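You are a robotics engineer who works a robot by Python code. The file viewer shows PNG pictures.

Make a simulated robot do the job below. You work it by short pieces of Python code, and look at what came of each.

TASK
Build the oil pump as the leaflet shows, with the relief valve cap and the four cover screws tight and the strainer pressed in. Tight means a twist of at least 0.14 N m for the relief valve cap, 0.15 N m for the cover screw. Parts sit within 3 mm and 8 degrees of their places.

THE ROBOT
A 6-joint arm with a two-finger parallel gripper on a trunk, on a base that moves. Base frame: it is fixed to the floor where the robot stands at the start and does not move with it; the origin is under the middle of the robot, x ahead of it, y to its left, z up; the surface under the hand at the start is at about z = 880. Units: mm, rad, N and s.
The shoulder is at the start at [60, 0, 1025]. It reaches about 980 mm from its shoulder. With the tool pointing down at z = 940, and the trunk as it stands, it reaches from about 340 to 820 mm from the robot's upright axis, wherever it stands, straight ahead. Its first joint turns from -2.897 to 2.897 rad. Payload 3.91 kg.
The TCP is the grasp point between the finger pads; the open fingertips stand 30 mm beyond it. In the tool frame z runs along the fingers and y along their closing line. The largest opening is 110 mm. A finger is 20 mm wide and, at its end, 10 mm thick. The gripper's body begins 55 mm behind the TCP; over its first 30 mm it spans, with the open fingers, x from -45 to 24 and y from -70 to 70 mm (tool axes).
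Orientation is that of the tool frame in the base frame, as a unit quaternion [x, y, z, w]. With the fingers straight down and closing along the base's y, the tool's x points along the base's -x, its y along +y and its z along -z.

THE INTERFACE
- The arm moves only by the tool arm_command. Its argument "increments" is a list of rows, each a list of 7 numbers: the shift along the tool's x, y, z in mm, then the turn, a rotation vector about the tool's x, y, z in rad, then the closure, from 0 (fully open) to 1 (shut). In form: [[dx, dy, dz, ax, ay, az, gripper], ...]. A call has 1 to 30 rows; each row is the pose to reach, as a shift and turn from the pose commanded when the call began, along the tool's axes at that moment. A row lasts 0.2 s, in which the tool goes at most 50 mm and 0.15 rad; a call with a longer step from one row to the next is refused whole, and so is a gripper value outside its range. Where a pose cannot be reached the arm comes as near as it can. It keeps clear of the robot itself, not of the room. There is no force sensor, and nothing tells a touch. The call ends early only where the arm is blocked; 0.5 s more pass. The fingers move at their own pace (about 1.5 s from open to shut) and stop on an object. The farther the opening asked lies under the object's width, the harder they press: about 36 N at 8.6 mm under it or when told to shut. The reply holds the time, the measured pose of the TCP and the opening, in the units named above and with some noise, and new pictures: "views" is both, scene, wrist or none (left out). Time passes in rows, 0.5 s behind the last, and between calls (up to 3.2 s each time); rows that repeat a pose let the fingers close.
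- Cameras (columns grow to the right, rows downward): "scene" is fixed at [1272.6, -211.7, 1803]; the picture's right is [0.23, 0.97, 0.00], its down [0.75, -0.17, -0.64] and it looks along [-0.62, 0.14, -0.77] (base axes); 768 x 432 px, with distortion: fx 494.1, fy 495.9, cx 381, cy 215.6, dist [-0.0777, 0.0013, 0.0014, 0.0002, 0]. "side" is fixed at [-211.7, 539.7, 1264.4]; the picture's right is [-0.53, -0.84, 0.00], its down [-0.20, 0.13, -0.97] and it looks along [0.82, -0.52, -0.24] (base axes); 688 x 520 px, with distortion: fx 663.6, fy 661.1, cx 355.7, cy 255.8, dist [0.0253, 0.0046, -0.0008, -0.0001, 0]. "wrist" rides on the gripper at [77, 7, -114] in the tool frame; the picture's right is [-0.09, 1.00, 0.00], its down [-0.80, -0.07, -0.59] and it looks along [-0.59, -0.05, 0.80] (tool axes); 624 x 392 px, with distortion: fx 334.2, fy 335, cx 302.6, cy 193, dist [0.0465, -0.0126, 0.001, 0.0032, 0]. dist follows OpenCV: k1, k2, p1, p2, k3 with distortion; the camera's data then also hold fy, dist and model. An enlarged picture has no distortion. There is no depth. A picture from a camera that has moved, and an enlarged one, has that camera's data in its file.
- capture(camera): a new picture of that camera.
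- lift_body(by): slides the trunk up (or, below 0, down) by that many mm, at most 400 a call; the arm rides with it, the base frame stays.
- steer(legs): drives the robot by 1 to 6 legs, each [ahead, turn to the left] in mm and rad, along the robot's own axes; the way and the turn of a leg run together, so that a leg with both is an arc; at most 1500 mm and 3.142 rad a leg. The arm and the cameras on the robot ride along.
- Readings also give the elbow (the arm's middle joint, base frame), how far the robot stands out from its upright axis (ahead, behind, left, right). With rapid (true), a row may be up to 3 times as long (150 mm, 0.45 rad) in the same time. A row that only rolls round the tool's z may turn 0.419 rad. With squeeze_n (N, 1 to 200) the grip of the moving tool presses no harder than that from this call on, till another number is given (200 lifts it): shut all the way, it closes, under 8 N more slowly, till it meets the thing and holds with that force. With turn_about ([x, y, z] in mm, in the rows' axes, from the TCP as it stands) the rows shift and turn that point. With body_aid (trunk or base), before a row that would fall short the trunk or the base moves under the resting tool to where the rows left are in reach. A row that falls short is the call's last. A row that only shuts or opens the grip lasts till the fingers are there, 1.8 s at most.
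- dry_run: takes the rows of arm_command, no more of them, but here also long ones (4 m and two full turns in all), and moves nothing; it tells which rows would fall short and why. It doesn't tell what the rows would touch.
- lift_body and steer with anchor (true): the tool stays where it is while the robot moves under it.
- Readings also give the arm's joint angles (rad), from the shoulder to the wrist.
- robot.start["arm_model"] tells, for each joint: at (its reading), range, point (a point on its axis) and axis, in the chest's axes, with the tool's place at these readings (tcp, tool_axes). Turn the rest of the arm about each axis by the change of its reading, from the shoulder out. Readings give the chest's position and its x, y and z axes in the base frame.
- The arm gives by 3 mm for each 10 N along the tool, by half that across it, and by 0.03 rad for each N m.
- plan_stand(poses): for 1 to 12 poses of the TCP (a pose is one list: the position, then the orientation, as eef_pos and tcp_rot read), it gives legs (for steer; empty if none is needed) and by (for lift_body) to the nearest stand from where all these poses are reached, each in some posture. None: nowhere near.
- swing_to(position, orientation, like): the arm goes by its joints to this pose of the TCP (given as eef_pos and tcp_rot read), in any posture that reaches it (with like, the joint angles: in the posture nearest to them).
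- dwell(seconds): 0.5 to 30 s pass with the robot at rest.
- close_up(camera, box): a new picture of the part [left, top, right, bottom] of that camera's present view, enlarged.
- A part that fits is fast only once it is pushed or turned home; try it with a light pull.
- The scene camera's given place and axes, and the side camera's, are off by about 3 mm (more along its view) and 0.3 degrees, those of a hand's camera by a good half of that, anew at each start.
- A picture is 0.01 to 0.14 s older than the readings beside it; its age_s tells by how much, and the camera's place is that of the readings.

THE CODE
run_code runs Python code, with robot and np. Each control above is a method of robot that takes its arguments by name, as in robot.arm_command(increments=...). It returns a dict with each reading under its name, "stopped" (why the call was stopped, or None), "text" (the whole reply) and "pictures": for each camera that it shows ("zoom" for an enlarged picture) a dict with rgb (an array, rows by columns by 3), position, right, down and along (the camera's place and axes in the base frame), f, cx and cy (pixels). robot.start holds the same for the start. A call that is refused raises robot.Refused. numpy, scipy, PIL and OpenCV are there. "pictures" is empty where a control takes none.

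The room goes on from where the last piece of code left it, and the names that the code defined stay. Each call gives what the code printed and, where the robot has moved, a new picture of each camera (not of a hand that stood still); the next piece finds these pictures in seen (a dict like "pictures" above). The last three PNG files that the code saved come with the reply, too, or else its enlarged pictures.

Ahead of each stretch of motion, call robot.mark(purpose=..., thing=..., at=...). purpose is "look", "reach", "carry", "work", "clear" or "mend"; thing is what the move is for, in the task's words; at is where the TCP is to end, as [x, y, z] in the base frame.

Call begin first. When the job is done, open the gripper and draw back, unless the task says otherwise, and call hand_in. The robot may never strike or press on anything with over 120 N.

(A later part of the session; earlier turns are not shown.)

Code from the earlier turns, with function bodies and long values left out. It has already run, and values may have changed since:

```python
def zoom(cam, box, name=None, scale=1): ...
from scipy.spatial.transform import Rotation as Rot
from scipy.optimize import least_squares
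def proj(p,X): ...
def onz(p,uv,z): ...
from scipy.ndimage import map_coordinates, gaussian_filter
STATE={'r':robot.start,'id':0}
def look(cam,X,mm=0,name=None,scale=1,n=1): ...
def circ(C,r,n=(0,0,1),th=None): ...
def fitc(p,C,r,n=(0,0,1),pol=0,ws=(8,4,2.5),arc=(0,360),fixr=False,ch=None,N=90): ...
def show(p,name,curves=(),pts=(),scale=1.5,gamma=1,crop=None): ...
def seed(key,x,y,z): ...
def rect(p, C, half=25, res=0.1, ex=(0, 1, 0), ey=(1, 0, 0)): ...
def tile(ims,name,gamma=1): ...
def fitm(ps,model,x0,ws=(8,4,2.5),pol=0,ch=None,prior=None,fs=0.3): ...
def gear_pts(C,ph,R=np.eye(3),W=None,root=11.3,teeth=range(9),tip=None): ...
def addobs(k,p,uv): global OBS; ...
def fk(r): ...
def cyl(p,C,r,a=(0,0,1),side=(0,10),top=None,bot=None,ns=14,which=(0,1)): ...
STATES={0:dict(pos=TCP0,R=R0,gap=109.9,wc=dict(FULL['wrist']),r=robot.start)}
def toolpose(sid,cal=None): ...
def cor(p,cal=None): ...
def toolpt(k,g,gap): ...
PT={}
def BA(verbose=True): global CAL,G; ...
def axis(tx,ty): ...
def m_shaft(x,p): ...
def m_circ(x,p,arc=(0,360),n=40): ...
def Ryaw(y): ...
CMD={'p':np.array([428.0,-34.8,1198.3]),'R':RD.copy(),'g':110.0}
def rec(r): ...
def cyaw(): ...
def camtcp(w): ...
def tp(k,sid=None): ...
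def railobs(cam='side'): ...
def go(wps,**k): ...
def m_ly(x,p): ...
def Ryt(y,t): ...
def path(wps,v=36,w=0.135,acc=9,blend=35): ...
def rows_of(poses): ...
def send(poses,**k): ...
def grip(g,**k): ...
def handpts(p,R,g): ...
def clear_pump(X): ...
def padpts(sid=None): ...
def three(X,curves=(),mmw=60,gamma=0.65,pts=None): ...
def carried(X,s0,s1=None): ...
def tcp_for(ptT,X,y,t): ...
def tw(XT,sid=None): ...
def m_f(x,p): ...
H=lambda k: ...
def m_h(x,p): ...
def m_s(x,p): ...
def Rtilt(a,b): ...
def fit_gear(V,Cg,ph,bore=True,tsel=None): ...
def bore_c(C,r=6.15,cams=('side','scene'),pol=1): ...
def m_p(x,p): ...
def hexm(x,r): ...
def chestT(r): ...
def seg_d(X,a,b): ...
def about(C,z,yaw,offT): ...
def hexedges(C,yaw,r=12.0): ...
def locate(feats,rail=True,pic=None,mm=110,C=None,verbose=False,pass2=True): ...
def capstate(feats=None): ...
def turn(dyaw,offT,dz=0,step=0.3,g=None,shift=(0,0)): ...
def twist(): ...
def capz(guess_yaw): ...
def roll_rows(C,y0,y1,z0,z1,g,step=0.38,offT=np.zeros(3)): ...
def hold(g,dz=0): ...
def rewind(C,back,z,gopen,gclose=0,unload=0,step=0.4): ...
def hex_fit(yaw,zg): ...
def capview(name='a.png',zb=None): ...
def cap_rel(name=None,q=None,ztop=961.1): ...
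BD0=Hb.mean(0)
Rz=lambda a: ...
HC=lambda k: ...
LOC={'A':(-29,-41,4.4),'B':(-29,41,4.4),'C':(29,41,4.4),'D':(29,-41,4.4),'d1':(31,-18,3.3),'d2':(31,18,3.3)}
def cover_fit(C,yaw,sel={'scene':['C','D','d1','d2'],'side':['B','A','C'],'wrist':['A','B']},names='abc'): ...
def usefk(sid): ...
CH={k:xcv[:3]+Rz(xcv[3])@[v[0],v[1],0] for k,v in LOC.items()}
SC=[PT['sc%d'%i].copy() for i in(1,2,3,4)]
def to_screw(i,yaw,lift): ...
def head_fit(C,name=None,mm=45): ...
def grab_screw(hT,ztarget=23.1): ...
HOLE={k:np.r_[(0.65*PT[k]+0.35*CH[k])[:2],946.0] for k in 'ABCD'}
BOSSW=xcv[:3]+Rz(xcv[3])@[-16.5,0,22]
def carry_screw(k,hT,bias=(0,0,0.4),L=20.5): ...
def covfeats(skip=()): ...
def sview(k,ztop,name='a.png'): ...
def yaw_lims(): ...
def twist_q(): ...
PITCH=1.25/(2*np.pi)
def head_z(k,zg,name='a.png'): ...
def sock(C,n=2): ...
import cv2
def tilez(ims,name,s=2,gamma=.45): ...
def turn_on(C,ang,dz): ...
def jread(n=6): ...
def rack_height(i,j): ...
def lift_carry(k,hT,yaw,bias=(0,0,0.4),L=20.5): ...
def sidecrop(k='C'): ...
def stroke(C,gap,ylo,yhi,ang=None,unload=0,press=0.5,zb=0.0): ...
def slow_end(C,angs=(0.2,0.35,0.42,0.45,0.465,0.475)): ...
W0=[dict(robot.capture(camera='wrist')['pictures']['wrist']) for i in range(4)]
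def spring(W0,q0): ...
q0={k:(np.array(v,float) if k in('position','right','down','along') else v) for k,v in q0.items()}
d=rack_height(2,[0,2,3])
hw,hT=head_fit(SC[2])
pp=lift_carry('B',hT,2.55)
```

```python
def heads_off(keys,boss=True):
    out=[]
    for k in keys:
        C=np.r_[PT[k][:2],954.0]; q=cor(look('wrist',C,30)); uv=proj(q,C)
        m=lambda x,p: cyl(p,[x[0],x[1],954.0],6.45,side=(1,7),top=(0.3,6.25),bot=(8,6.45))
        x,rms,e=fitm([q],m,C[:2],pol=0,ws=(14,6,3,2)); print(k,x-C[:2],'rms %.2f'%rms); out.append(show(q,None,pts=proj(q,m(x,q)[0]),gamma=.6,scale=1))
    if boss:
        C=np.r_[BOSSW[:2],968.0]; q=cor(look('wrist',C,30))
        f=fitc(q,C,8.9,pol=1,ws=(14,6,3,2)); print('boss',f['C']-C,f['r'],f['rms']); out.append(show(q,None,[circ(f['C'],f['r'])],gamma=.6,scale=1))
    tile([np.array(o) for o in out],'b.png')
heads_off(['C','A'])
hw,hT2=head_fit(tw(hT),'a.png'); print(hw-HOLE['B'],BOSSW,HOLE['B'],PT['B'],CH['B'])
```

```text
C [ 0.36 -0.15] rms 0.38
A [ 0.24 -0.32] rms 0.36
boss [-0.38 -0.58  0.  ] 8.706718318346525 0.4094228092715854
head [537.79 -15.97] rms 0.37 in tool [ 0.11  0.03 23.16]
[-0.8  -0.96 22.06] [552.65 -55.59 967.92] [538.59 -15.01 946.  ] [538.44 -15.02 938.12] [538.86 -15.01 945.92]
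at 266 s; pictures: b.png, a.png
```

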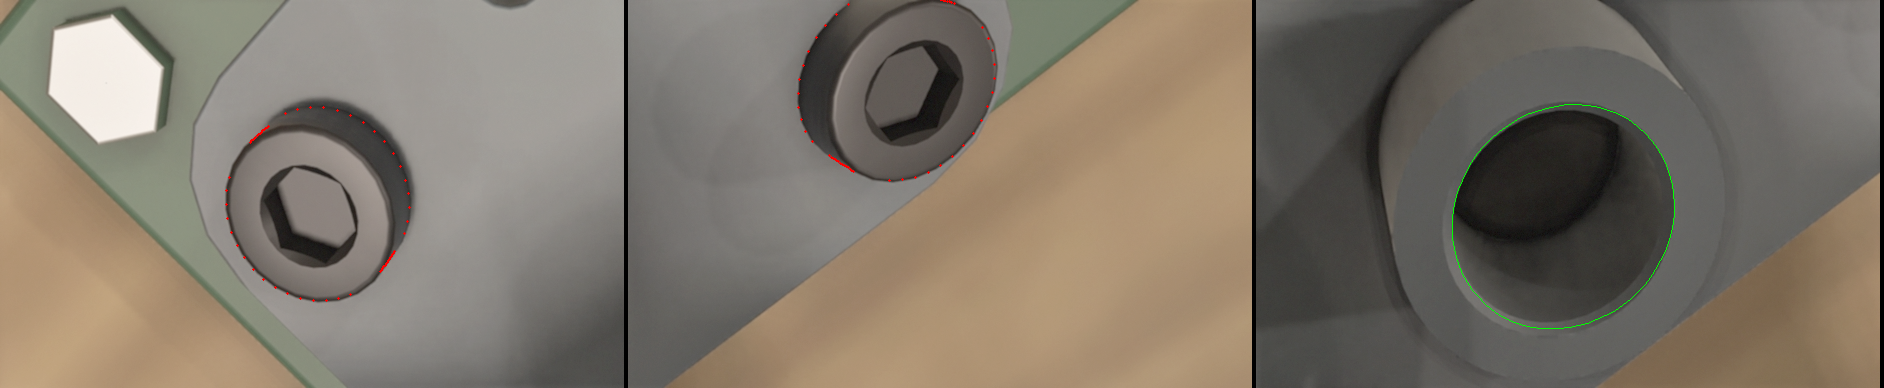

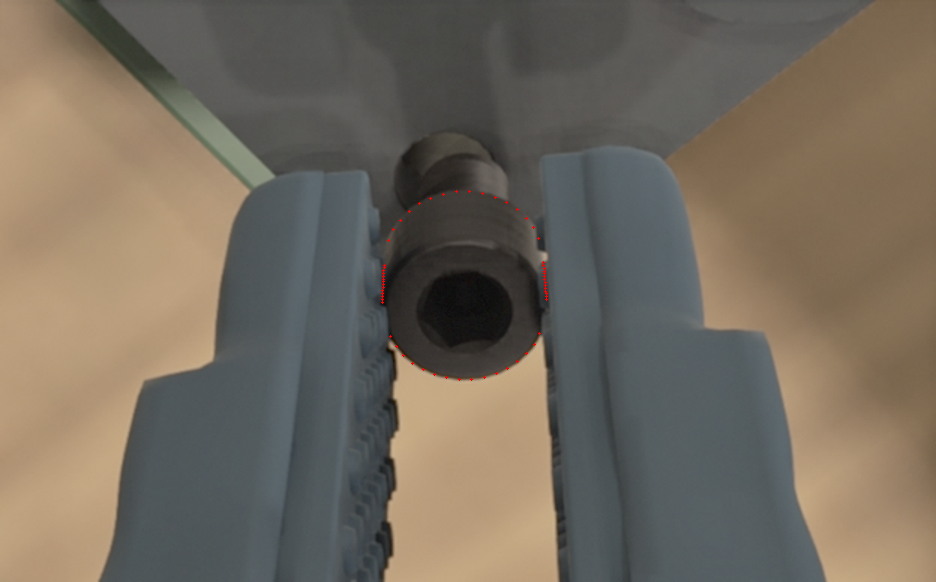

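```python
hT=hT2
def start_screw(k,corr,hT,skip):
    robot.mark(purpose='work',thing='cover screw in hole '+k,at=[float(HOLE[k][0]),float(HOLE[k][1]),978.5])
    p=CMD['p']+np.r_[corr,0]
    go([(p+[0,0,-0.7],CMD['yaw'],0,2),(p+[0,0,-11.7],CMD['yaw'],0,3)],blend=0.5)
    z=STATES[STATE['id']]['pos'][2]-hT[2]-946; print('head',z); assert z<13.9
    yhi,ylo=yaw_lims(); print(yhi,ylo)
    C=CMD['p'][:2]+(CMD['R']@np.r_[hT[:2],0])[:2]; C1=HOLE[k][:2]+0.4*(C-HOLE[k][:2]); y0=CMD['yaw']; z0=CMD['p'][2]
    pp=roll_rows(C,y0,ylo,z0,z0-0.8,0,0.38,offT=hT); n=len(pp)
    pp=[(q[0]+np.r_[(C1-C)*(i+1)/n,0],)+q[1:] for i,q in enumerate(pp)]
    send(pp); print(twist_q())
    return C1,yhi,ylo,y0-ylo
CB,yhi,ylo,turned=start_screw('B',[1.1,0.8],hT,('A','C','B'))
gapB=4.85-turned*PITCH; print(CB,turned,gapB)
locate(covfeats(('A','C','B')),C=(HOLE['B']+BD0+[0,0,8])/2+[20,0,0],mm=120); print('head',tw(hT)-HOLE['B'])
sview('B',954+gapB)
```

```text
#109 t=266.8 pos [538.9 -15.  980.2] err [-0.3  -0.53  0.44] rot err mrad [-5.74  1.75 -0.7 ] gap 12.0 j7 -2.665 stopped None
   fk [539.18 -14.71 981.57] fk-cmd [-0.02 -0.23  1.81]
head 12.406971438825394
2.8387978989044065 -3.0712021010955937
#110 t=270.4 pos [538.6 -14.7 980.6] err [-0.15  0.11  1.64] rot err mrad [-0.07  2.    7.65] gap 11.9 j7 2.941 stopped None
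6.710892496020999
[538.86 -14.83] 5.6212021010955935 3.73169737436511
locate sss cost 1.0 pos [539.51 -15.47 980.89] pos-cmd [ 0.76 -0.66  1.93] rot-cmd [-1.92  0.2   7.41]
head [ 1.03 -0.53 11.72]
at 270 s; pictures: scene, wrist, side, a.png
```

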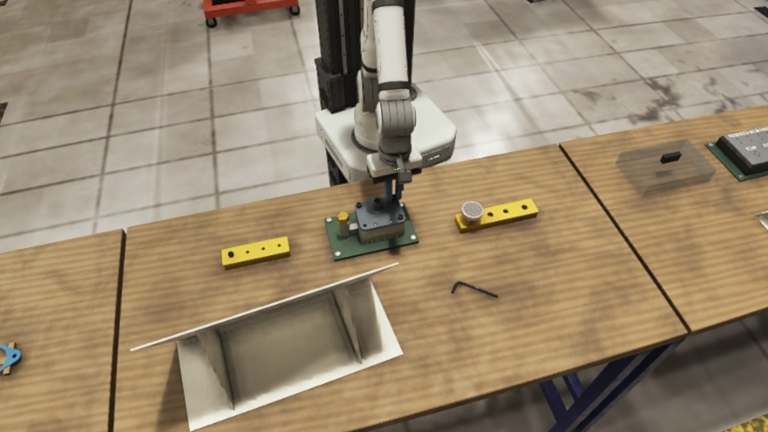

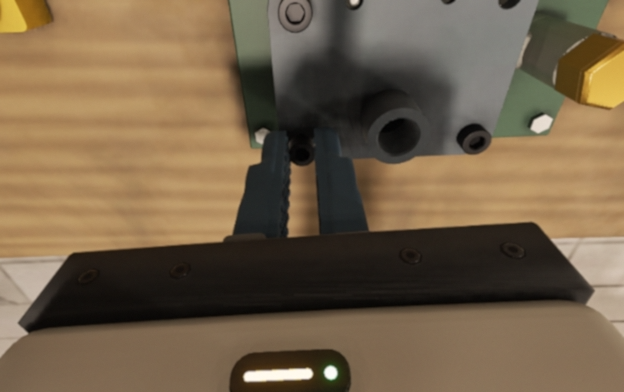

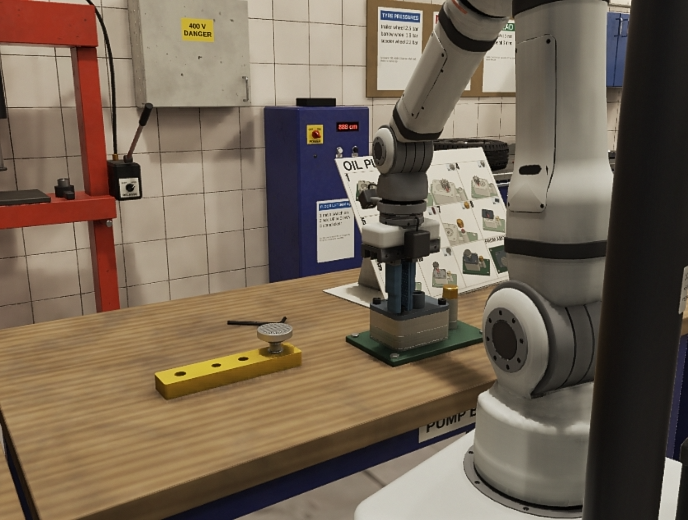

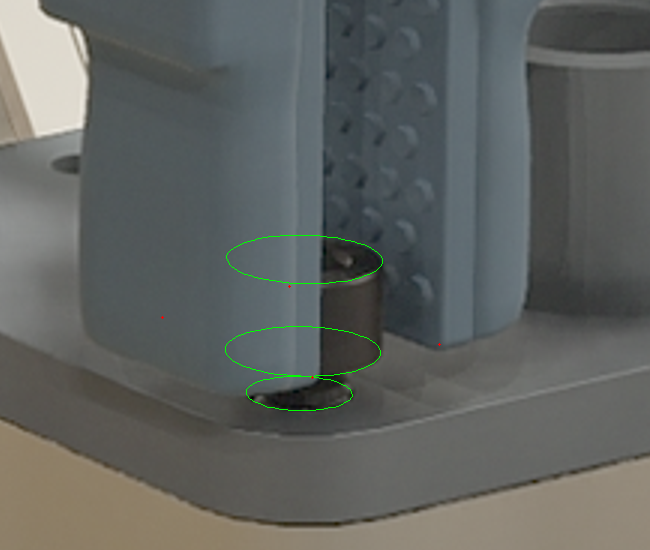

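```python
def finish_screw(C,gap,turned,ylo,yhi,unload=1.6):
    for i in range(3):
        gap,l=stroke(C,gap,ylo,yhi,unload=unload if i==0 else 0,press=0.5 if i<2 else 0.2); turned+=yhi-ylo
    ang=25.6-turned+0.8; y0=ylo+ang+0.475; zS=976.9; print('last stroke',ang)
    send(rewind(C,y0-CMD['yaw'],zS,21,0))
    if STATE['r']['finger_gap']>12.9: grip(0)
    S=[sock(C)]
    send(roll_rows(C,y0,y0-ang,zS,zS-0.3,0,0.38)); S.append(sock(C))
    slow_end(C); S.append(sock(C)); tilez(S,'a.png')
    return [dict(robot.capture(camera='wrist')['pictures']['wrist']) for i in range(4)]
CB=np.array([538.6,-14.85])
W0=finish_screw(CB,gapB,turned,ylo,yhi)
sview('B',954,'b.png')
```

```text
#111 t=275.5 pos [538.6 -14.8 980.9] err [ 0.    0.05 -0.13] rot err mrad [-2.28 -1.68  5.71] gap 11.6 j7 -2.971 stopped None
#112 t=279.3 pos [538.7 -14.4 980. ] err [0.1  0.45 0.64] rot err mrad [ 0.    0.   -2.35] gap 11.6 j7 2.946 stopped None
   lag at end -2.4
#113 t=284.0 pos [537.3 -15.1 980.2] err [-1.3  -0.25  0.34] rot err mrad [-4.26 -1.37 -2.5 ] gap 12.1 j7 -2.957 stopped None
#114 t=287.8 pos [538.1 -15.8 978.2] err [-0.5  -0.95  0.02] rot err mrad [-4.14  3.86  1.65] gap 12.1 j7 2.946 stopped None
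   lag at end 3.2
#115 t=292.4 pos [538.2 -15.6 978. ] err [-0.4  -0.75 -0.68] rot err mrad [-3.65  2.58  3.73] gap 11.9 j7 -2.964 stopped None
#116 t=296.2 pos [538.  -14.9 977.9] err [-0.6  -0.05  0.6 ] rot err mrad [-2.14  3.93 -0.35] gap 11.7 j7 2.951 stopped None
   lag at end 0.6
last stroke 3.0487978989044064
#117 t=299.8 pos [539.1 -16.  977.3] err [ 0.5  -1.15  0.4 ] rot err mrad [-3.3   5.4   1.45] gap 12.2 j7 -0.576 stopped None
#118 t=302.2 pos [538.8 -16.2 976.9] err [ 0.2  -1.35  0.3 ] rot err mrad [ 2.46 -1.39 11.48] gap 11.9 j7 2.457 stopped None
#119 t=303.5 pos [538.7 -16.2 976.8] err [ 0.1  -1.35  0.2 ] rot err mrad [-1.86 -4.07  7.65] gap 11.9 j7 2.941 stopped None
   lag 6.0
at 303 s; pictures: scene, wrist, side, a.png, b.png
```

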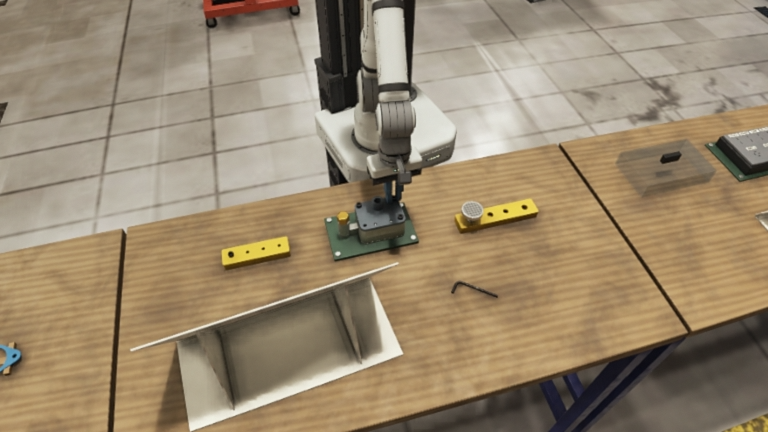

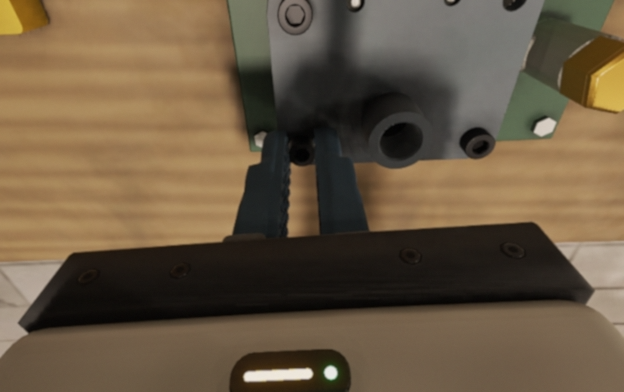

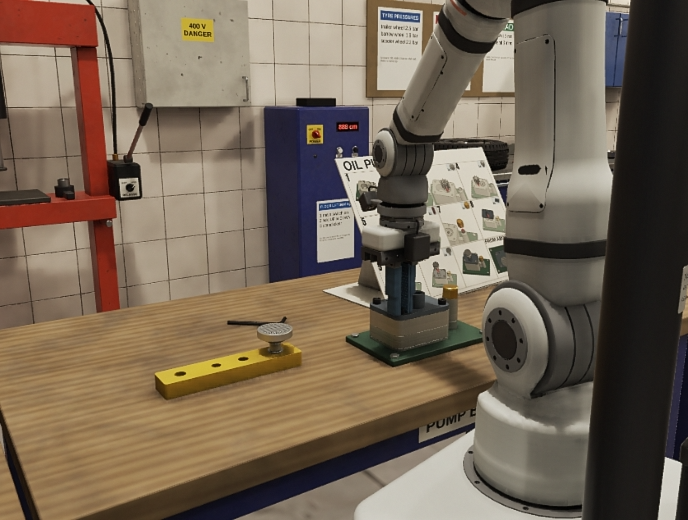

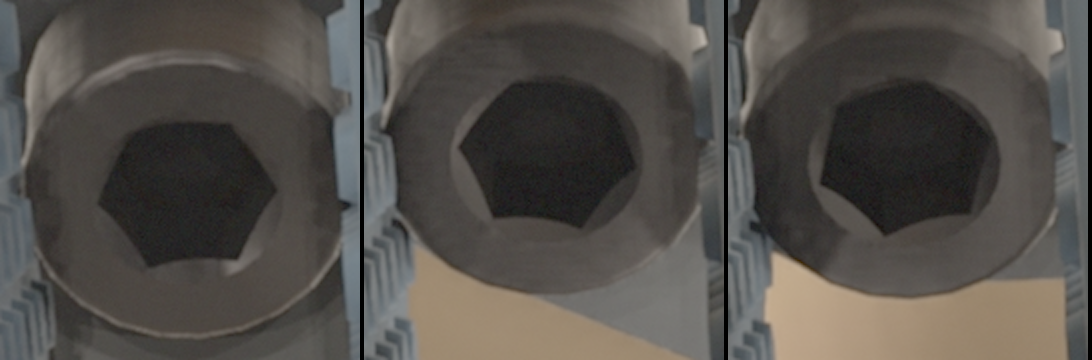

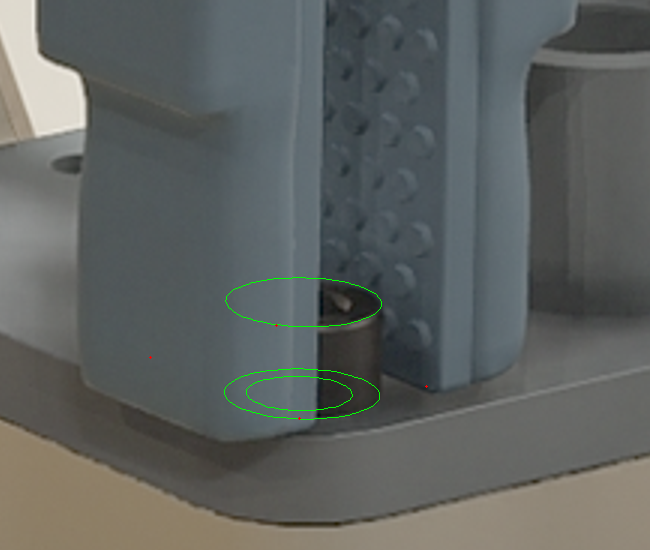

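```python
def release_measure(W0,thing):
    robot.mark(purpose='clear',thing=thing,at=[float(v) for v in CMD['p']])
    q0={k:(np.array(v,float) if k in('position','right','down','along') else v) for k,v in W0[0].items()}
    grip(24); print(twist_q()); return spring(W0,q0)
x=release_measure(W0,'cover screw 3')
if -x[5]>5.5:
    pp=to_screw(3,-0.3,1014); print(len(pp))
    send(pp)
    d=rack_height(3,[0,1,3]); STATES[STATE['id']]['pos']=STATES[STATE['id']]['pos']+d
    hw,hT=head_fit(SC[3],'a.png')
```

```text
#120 t=304.2 pos [537.8 -16.3 976. ] err [-0.8  -1.45 -0.6 ] rot err mrad [-1.86 -4.07 -2.35] gap 24.0 j7 2.95 stopped None
-2.9826077290303896
n 71 shift [-1.42  0.04 -0.08] turn mrad [  0.43  -0.52 -11.45] rms 0.7594696816391253 -> twist 0.382 N m
30
#121 t=310.6 pos [ 581.1 -399.3  933.4] err [ 0.98 -0.47  0.2 ] rot err mrad [-1.38  4.26 -5.3 ] gap 24.0 j7 -0.564 stopped None
tool is off the fk pose by [-0.96 -0.03 -0.13] res [-0.2  -0.05 -0.11  0.04  0.3   0.01]
head [ 580.34 -398.81] rms 0.46 in tool [ 0.44  0.14 23.69]
at 311 s; pictures: scene, wrist, side, a.png
```

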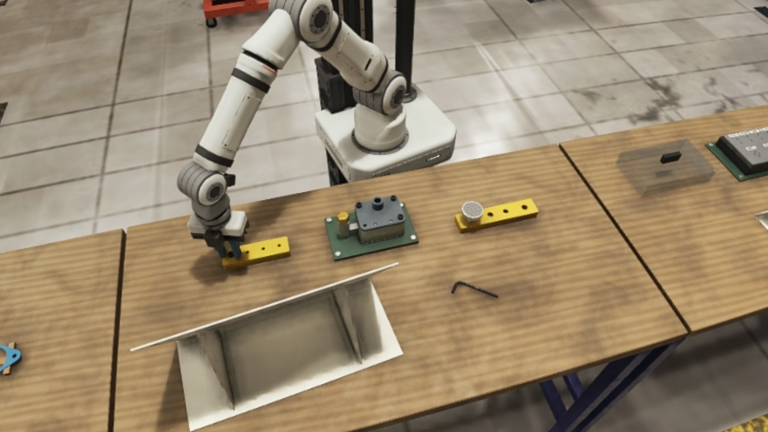

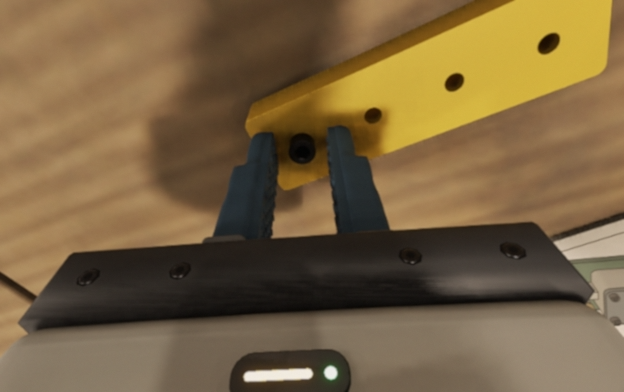

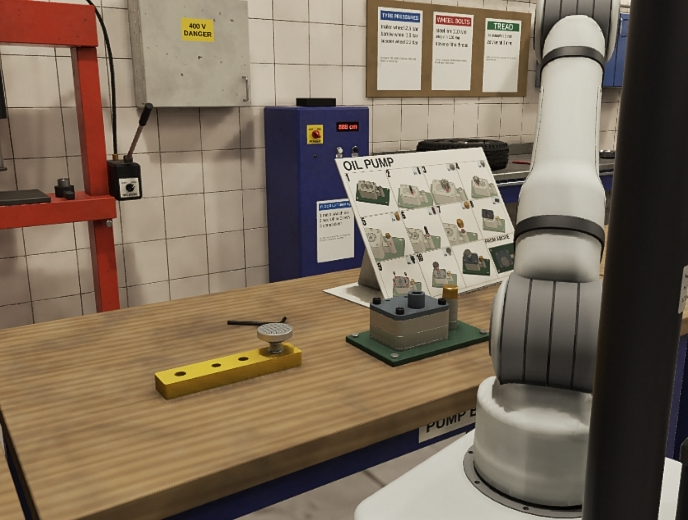

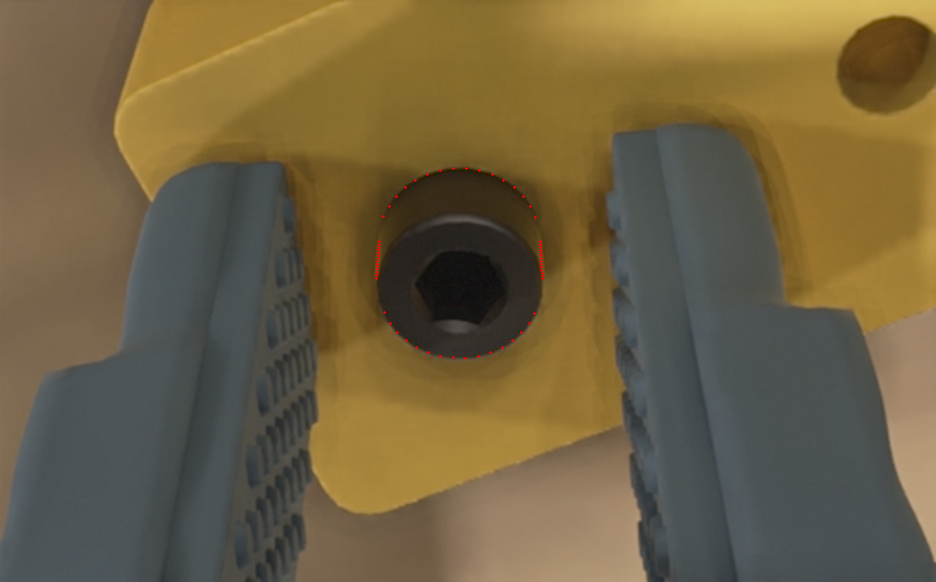

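```python
grab_screw(hT)
d=rack_height(3,[0,1,3]); STATES[STATE['id']]['pos']=STATES[STATE['id']]['pos']+d
hw,hT=head_fit(SC[3])
assert 11<STATE['r']['finger_gap']<13.2 and abs(hT[0])<1.3 and 22<hT[2]<24.5
hT[1]=0.08
pp=lift_carry('D',hT,2.3,bias=(-0.3,-0.1,0.0)); print(len(pp)); send(pp)
locate(covfeats(('A','C','B','D')),C=(HOLE['D']+HOLE['C'])/2,mm=120,verbose=True)
hw,hT=head_fit(tw(hT),'b.png')
print('head over hole',hw-HOLE['D'])
sview('D',tw(hT)[2])
```

```text
#122 t=311.5 pos [ 581.  -399.2  933.4] err [ 1.18 -0.58  0.79] rot err mrad [-1.38  4.25  4.89] gap 11.8 j7 -0.572 stopped None
tool is off the fk pose by [-0.87  0.1  -0.46] res [-0.11 -0.07 -0.04  0.08  0.15 -0.02]
head [ 580.23 -398.74] rms 0.28 in tool [ 0.61  0.03 23.44]
34
#123 t=318.0 pos [ 598.4  -99.2 1016.9] err [-0.66 -0.   -0.58] rot err mrad [-2.67 -0.94  4.59] gap 11.8 j7 -2.567 stopped None
#124 t=319.2 pos [598.8 -94.3 991.8] err [-0.35  0.18 -0.34] rot err mrad [-2.83  3.46  1.08] gap 11.8 j7 -2.604 stopped None
  w [-0.48  0.31  0.  ] 0.42
  w [ 0.56 -0.35  0.  ] 0.12
   side [ 0.05  0.05 -0.1 ] 0.17
   side [ 0.03  0.03 -0.03] 0.19
   side [-0.04 -0.03  0.07] 0.17
   side [-0.08 -0.07  0.05] 0.15
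   scene [-0.67 -0.61  0.41] 0.25
   scene [0.53 0.48 2.  ] 0.55
   scene [0.84 0.77 0.69] 0.46
   scene [0.69 0.63 0.81] 0.49
locate ssss cost 0.7 pos [599.5  -95.21 992.36] pos-cmd [ 0.35 -0.73  0.22] rot-cmd [-2.94  1.09 -0.49]
head [600.07 -95.64] rms 0.38 in tool [ 0.67 -0.2  23.44]
head over hole [ 0.87 -0.56 22.92]
at 319 s; pictures: scene, wrist, side, b.png, a.png
```

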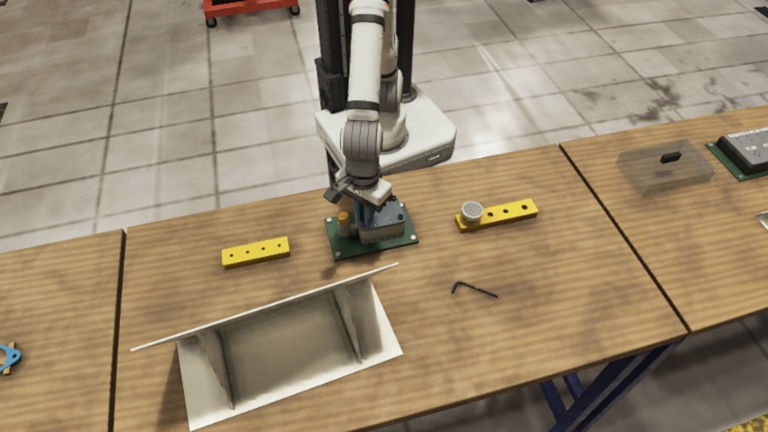

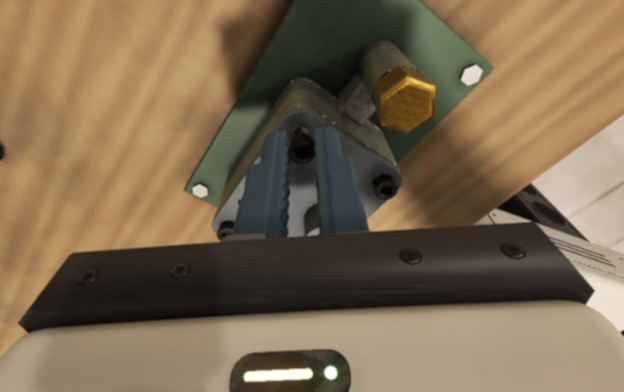

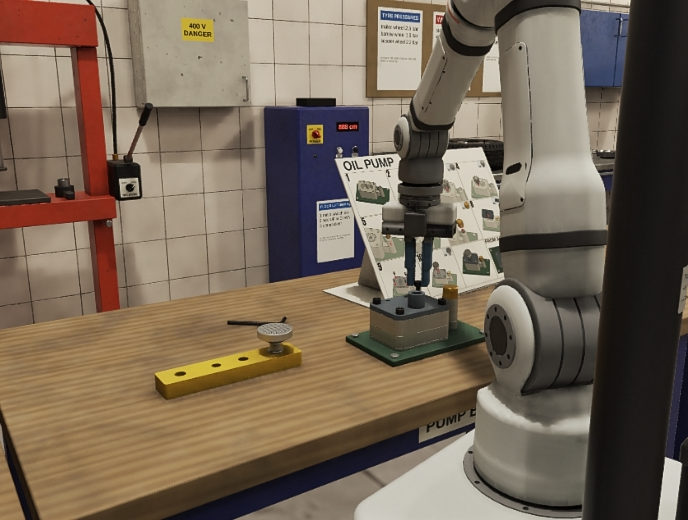

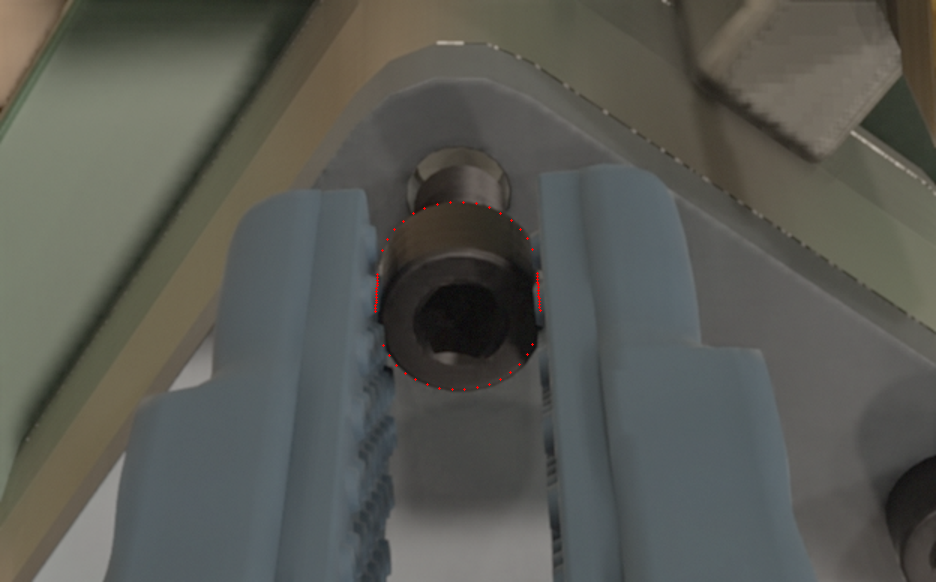

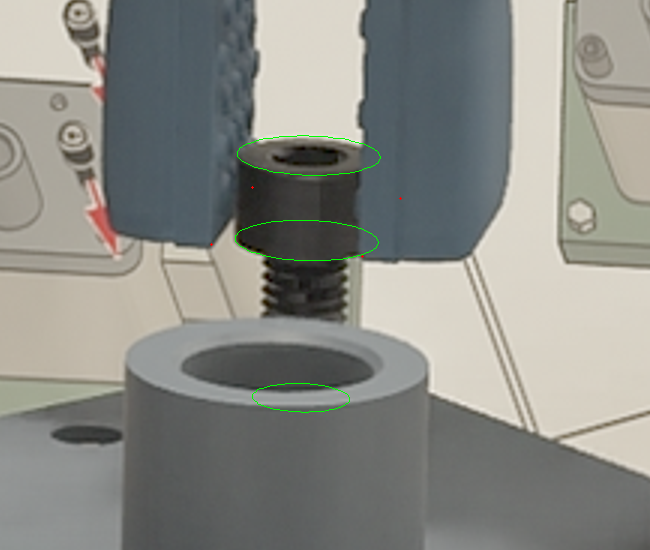

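```python
q=cor(look('wrist',CH['D'],22,n=3))
a0=np.degrees(CMD['yaw']+np.pi)
def m(x,p): return m_circ(np.r_[x[0],x[1],CH['D'][2],x[2]],p,arc=(a0-100,a0+100))
x,rms,e=fitm([q],m,np.r_[CH['D'][:2],4.4],pol=0,ws=(14,6,3,2),prior=lambda x:(x[2]-4.4)*5); print(x-np.r_[CH['D'][:2],0],rms,LOC['D'])
show(q,'a.png',pts=proj(q,m(x,q)[0]),gamma=.6)
heads_off(['A'],boss=False)
```

```text
[-0.58  0.57  4.16] 0.37498168662198356 (29, -41, 4.4)
A [ 0.39 -0.55] rms 0.42
at 319 s; pictures: a.png, b.png
```

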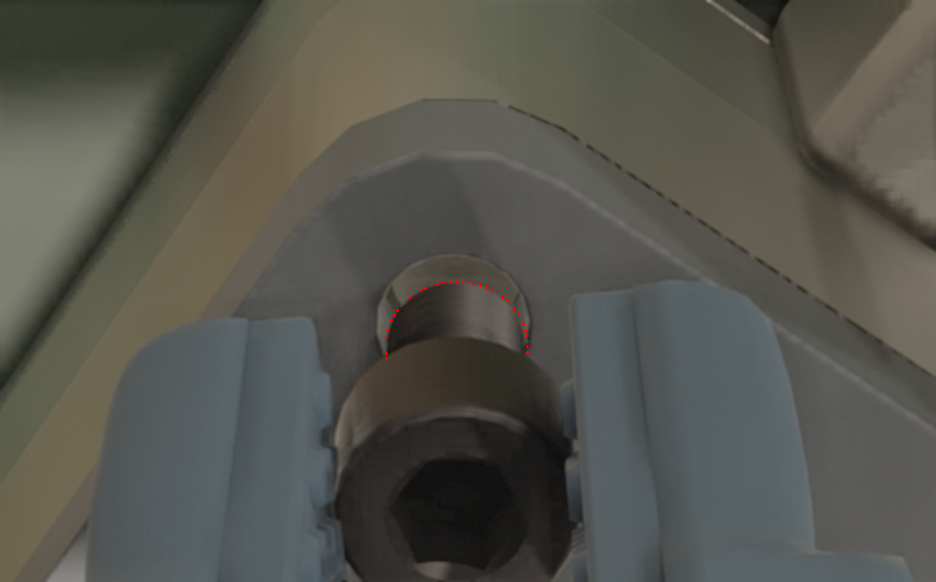

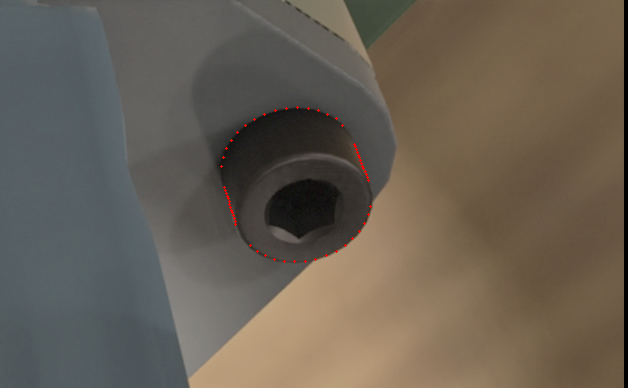

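```python
hT[1]=0.0
CD,yhi,ylo,turned=start_screw('D',[-0.4,0.1],hT,())
gapD=4.85-turned*PITCH; print(CD,turned,gapD)
locate(covfeats(('A','C','B','D')),C=(HOLE['D']+HOLE['C'])/2,mm=120); print('head',tw(hT)-HOLE['D'])
sview('D',954+gapD)
```

```text
#125 t=320.3 pos [598.  -93.6 981.2] err [-0.75  0.78  0.76] rot err mrad [-3.65  1.63 -0.74] gap 11.8 j7 -2.602 stopped None
   fk [599.57 -93.69 982.33] fk-cmd [0.81 0.69 1.89]
head 12.88963157429339
2.6527966545990034 -3.257203345400997
#126 t=323.9 pos [598.4 -94.8 980.9] err [-0.13  0.13  1.26] rot err mrad [-1.88  2.11 -0.49] gap 11.8 j7 2.951 stopped None
-1.3735600251679603
[599.2 -95. ] 5.557203345400997 3.744429522265767
locate wwsss cost 6.3 pos [598.67 -95.17 981.52] pos-cmd [ 0.14 -0.24  1.87] rot-cmd [-2.01  3.83  0.42]
head [ 0.05 -0.21 12.07]
at 324 s; pictures: scene, wrist, side, a.png
```

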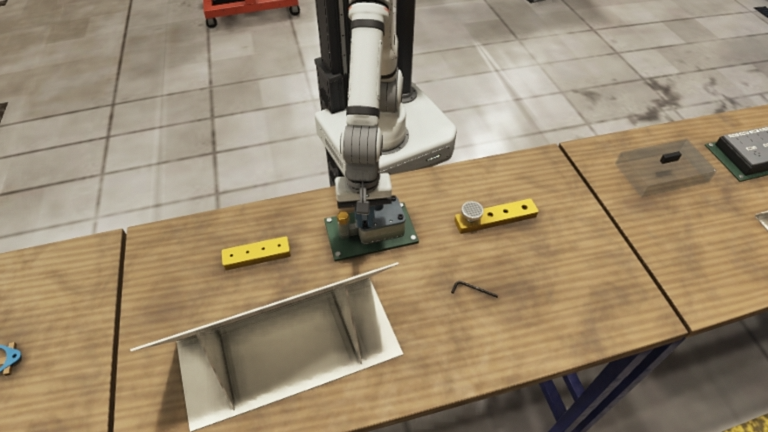

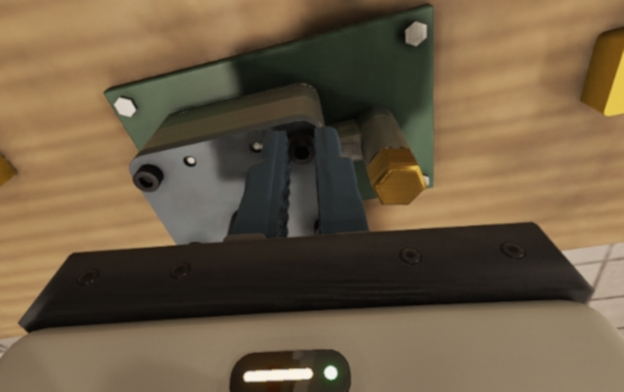

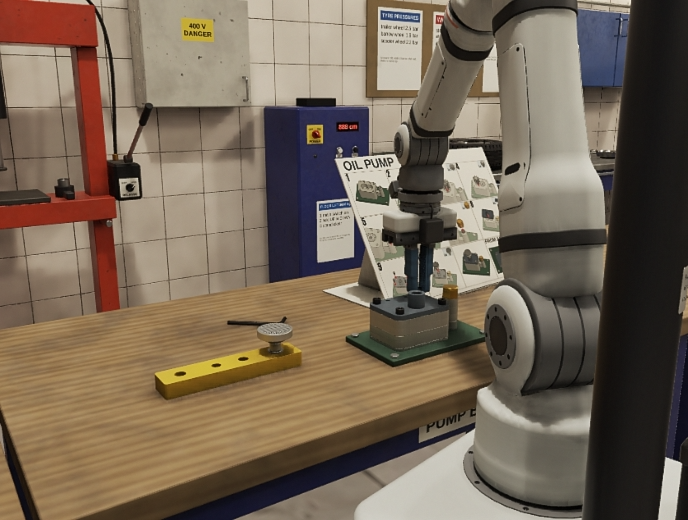

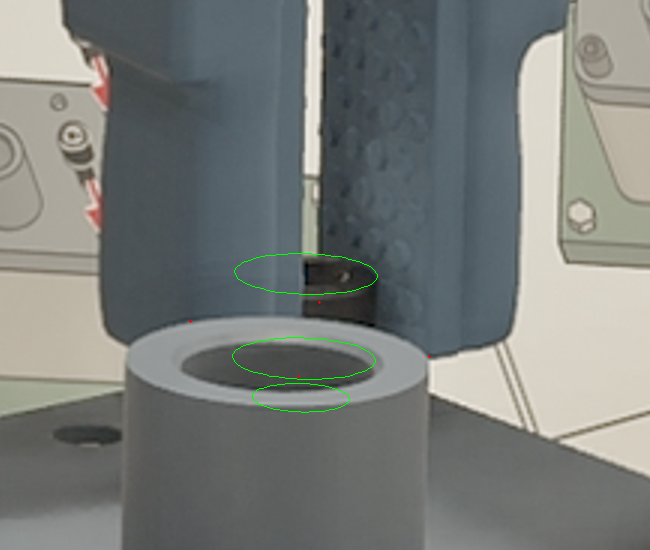

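```python
CD=np.array([599.1,-94.95])
W0=finish_screw(CD,gapD,turned,ylo,yhi)
sview('D',954,'b.png')
```

```text
#127 t=328.7 pos [598.9 -95.5 981.3] err [-0.2  -0.55  0.26] rot err mrad [-1.46  2.42  2.23] gap 11.9 j7 -2.965 stopped None
#128 t=332.5 pos [598.6 -95.5 979.4] err [-0.5  -0.55  0.03] rot err mrad [-1.88  2.11 -4.49] gap 11.9 j7 2.953 stopped None
   lag at end -4.1
#129 t=337.6 pos [598.1 -95.2 979.9] err [-1.   -0.25  0.03] rot err mrad [-3.88  0.97  4.17] gap 11.3 j7 -2.958 stopped None
#130 t=341.4 pos [599.  -95.  977.7] err [-0.1  -0.05 -0.49] rot err mrad [-2.11 -1.88  1.51] gap 11.3 j7 2.944 stopped None
   lag at end 3.6
#131 t=346.3 pos [598.1 -96.  978.7] err [-1.   -1.05  0.01] rot err mrad [-1.46  2.42  6.11] gap 12.0 j7 -2.962 stopped None
#132 t=350.1 pos [598.3 -95.4 977.7] err [-0.8  -0.45  0.38] rot err mrad [-2.11 -1.88 -4.49] gap 12.0 j7 2.953 stopped None
   lag at end -4.0
last stroke 3.1127966545990047
#133 t=353.4 pos [599.1 -93.7 975.9] err [ 0.    1.25 -1.  ] rot err mrad [ 0.33 -1.97  4.96] gap 11.4 j7 -0.646 stopped None
#134 t=356.0 pos [599.5 -93.7 975.5] err [ 0.4   1.25 -1.1 ] rot err mrad [ 3.58  2.68 -1.47] gap 11.8 j7 2.47 stopped None
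#135 t=357.4 pos [599.3 -93.6 975.5] err [ 0.2   1.35 -1.1 ] rot err mrad [-3.88  2.23  3.5 ] gap 11.7 j7 2.95 stopped None
   lag 3.1
at 357 s; pictures: scene, wrist, side, a.png, b.png
```

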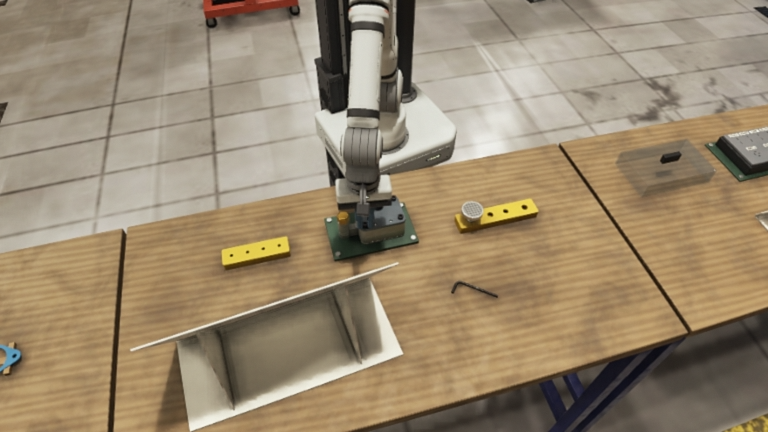

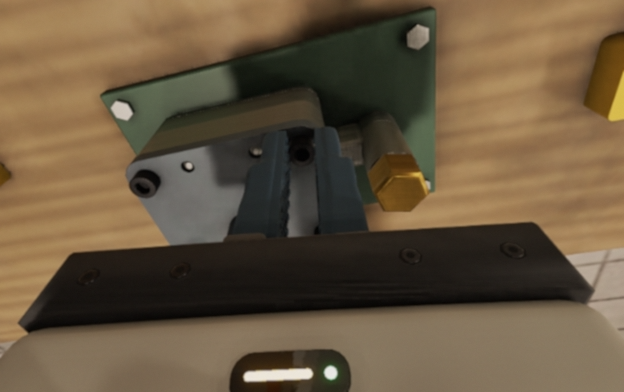

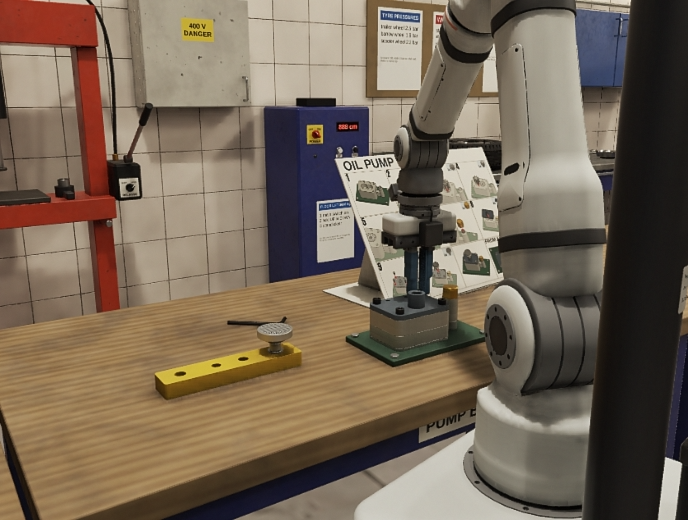

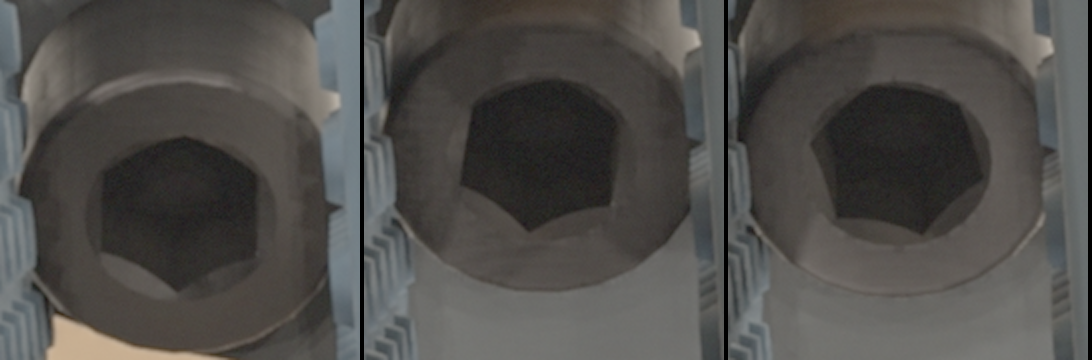

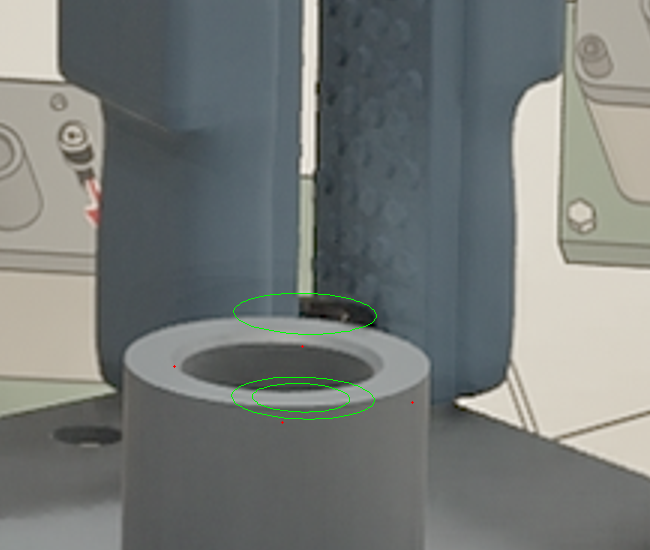

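```python
x=release_measure(W0,'cover screw 4')
S0=np.array([602,157.7,920.])
a=cor(look('side',S0,n=4)); b=cor(look('scene',S0,n=4))
show(a,'a.png',gamma=.8,scale=2,crop=(400,300,1000,800)); show(b,'b.png',gamma=.8,scale=2,crop=(450,200,1100,700))
c=zoom('side',[388,232,503,319]); show(c,'c.png',scale=1.6)
```

```text
#136 t=357.9 pos [598.6 -95.2 975.7] err [-0.5  -0.25 -0.9 ] rot err mrad [-3.88  2.23  3.5 ] gap 23.8 j7 2.953 stopped None
0.05437392023014338
n 87 shift [-0.05  0.08 -0.16] turn mrad [-0.6  -0.99 -2.49] rms 0.3499349232966559 -> twist 0.083 N m
at 358 s; pictures: scene, wrist, side, a.png, b.png, c.png
```

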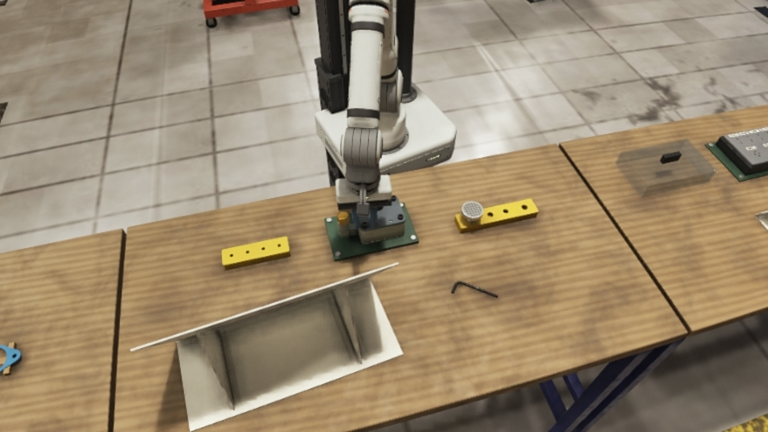

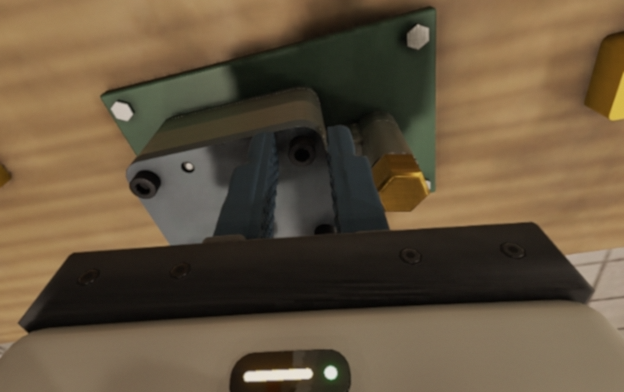

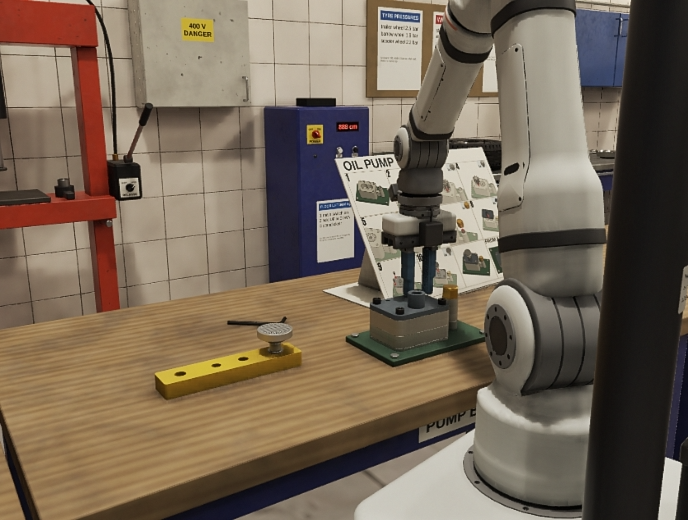

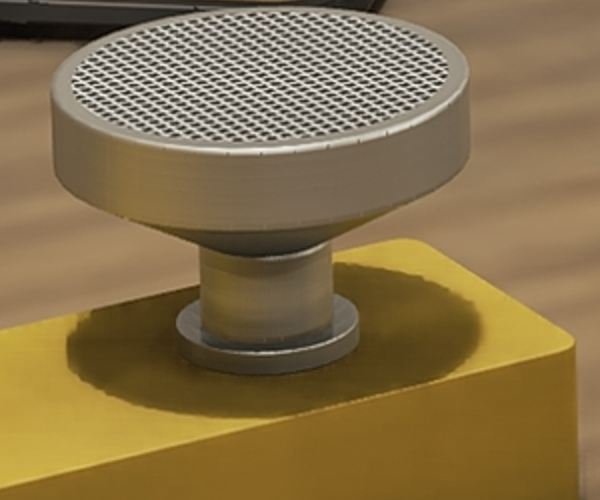

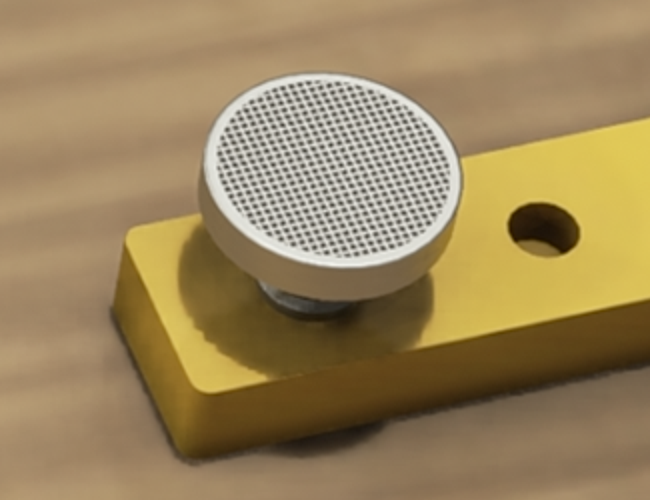

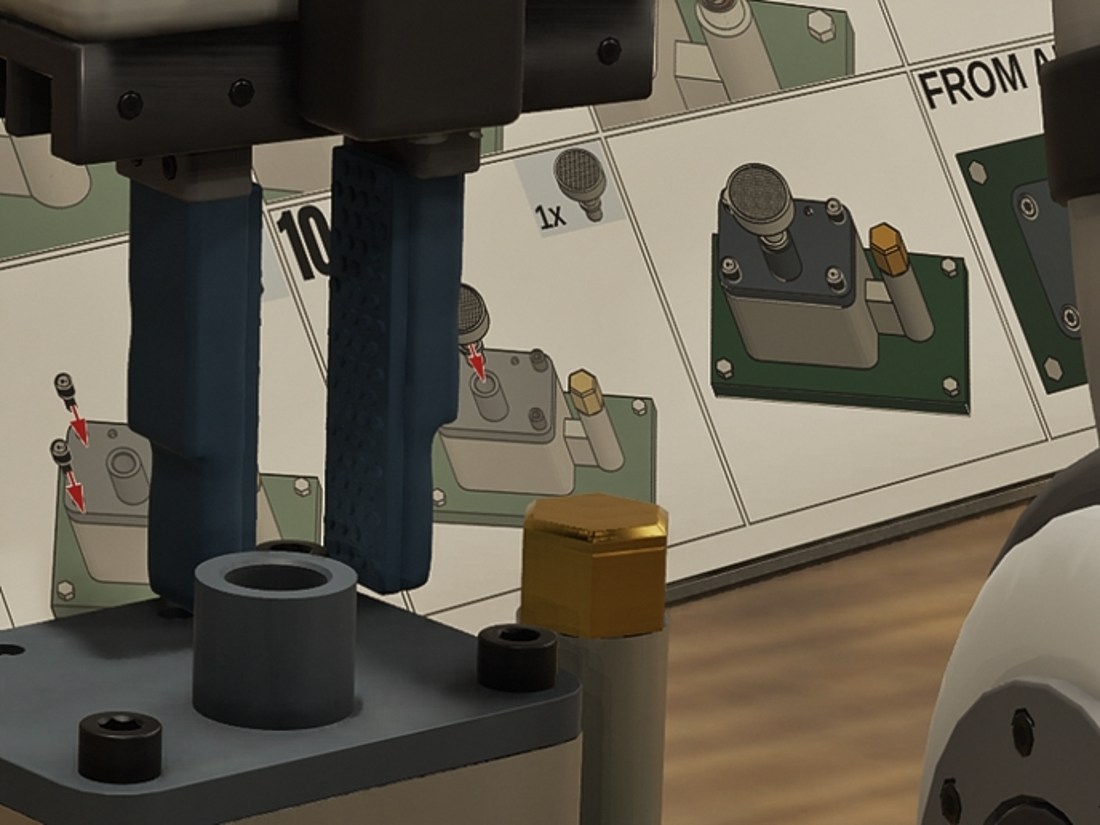

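```python
robot.mark(purpose='work',thing='cover screw 4 (light pull to try it)',at=[599.1,-94.95,985.0])
def loc_D(): return locate(covfeats(('A','C','B','D')),C=(HOLE['D']+HOLE['C'])/2,mm=120).copy()
def fing(): return look('side',HOLE['D']+[0,0,20],n=2)['rgb'][60:330,200:480]
p0=loc_D(); ims=[fing()]
send([hold(0,0.5)]); p1=loc_D(); ims.append(fing())
log=[(CMD['p'][2],p1[2])]
for dz in (5.0,2.5,2.0):
    n=int(np.ceil(dz/1.3)); send([hold(0,dz*(i+1)/n) for i in range(n)])
    p=loc_D(); ims.append(fing()); log.append((CMD['p'][2],p[2]))
    print('slip %.2f give %.2f -> %.1f N'%(p[2]-p1[2],CMD['p'][2]-p[2],(CMD['p'][2]-p[2])/0.3))
    if p[2]-p1[2]>0.9: break
tilez(ims[1:],'a.png',1.5,.6)
```

```text
locate wsss cost 2.0 pos [599.25 -95.06 976.71] pos-cmd [ 0.15 -0.11  0.11] rot-cmd [-3.47  4.17  0.86]
#137 t=358.5 pos [598.4 -94.9 977.4] err [-0.7   0.05  0.3 ] rot err mrad [-3.88  2.23  3.5 ] gap 12.0 j7 2.951 stopped None
locate wwsss cost 4.4 pos [599.44 -95.17 977.38] pos-cmd [ 0.34 -0.22  0.28] rot-cmd [-4.5   3.78  3.97]
#138 t=359.4 pos [598.4 -94.9 977.4] err [-0.7   0.05 -4.7 ] rot err mrad [-3.76  4.23  3.5 ] gap 11.8 j7 2.951 stopped None
locate s cost 1.9 pos [598.88 -94.54 977.59] pos-cmd [-0.22  0.41 -4.51] rot-cmd [-2.79  2.89  2.16]
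slip 0.21 give 4.51 -> 15.0 N
#139 t=360.2 pos [598.8 -95.4 977.7] err [-0.3  -0.45 -6.9 ] rot err mrad [-3.65  6.22  1.51] gap 12.0 j7 2.951 stopped None
locate s cost 2.1 pos [599.27 -94.75 979.08] pos-cmd [ 0.17  0.2  -5.52] rot-cmd [-4.23  3.49  3.57]
slip 1.70 give 5.52 -> 18.4 N
at 360 s; pictures: scene, wrist, side, a.png
```

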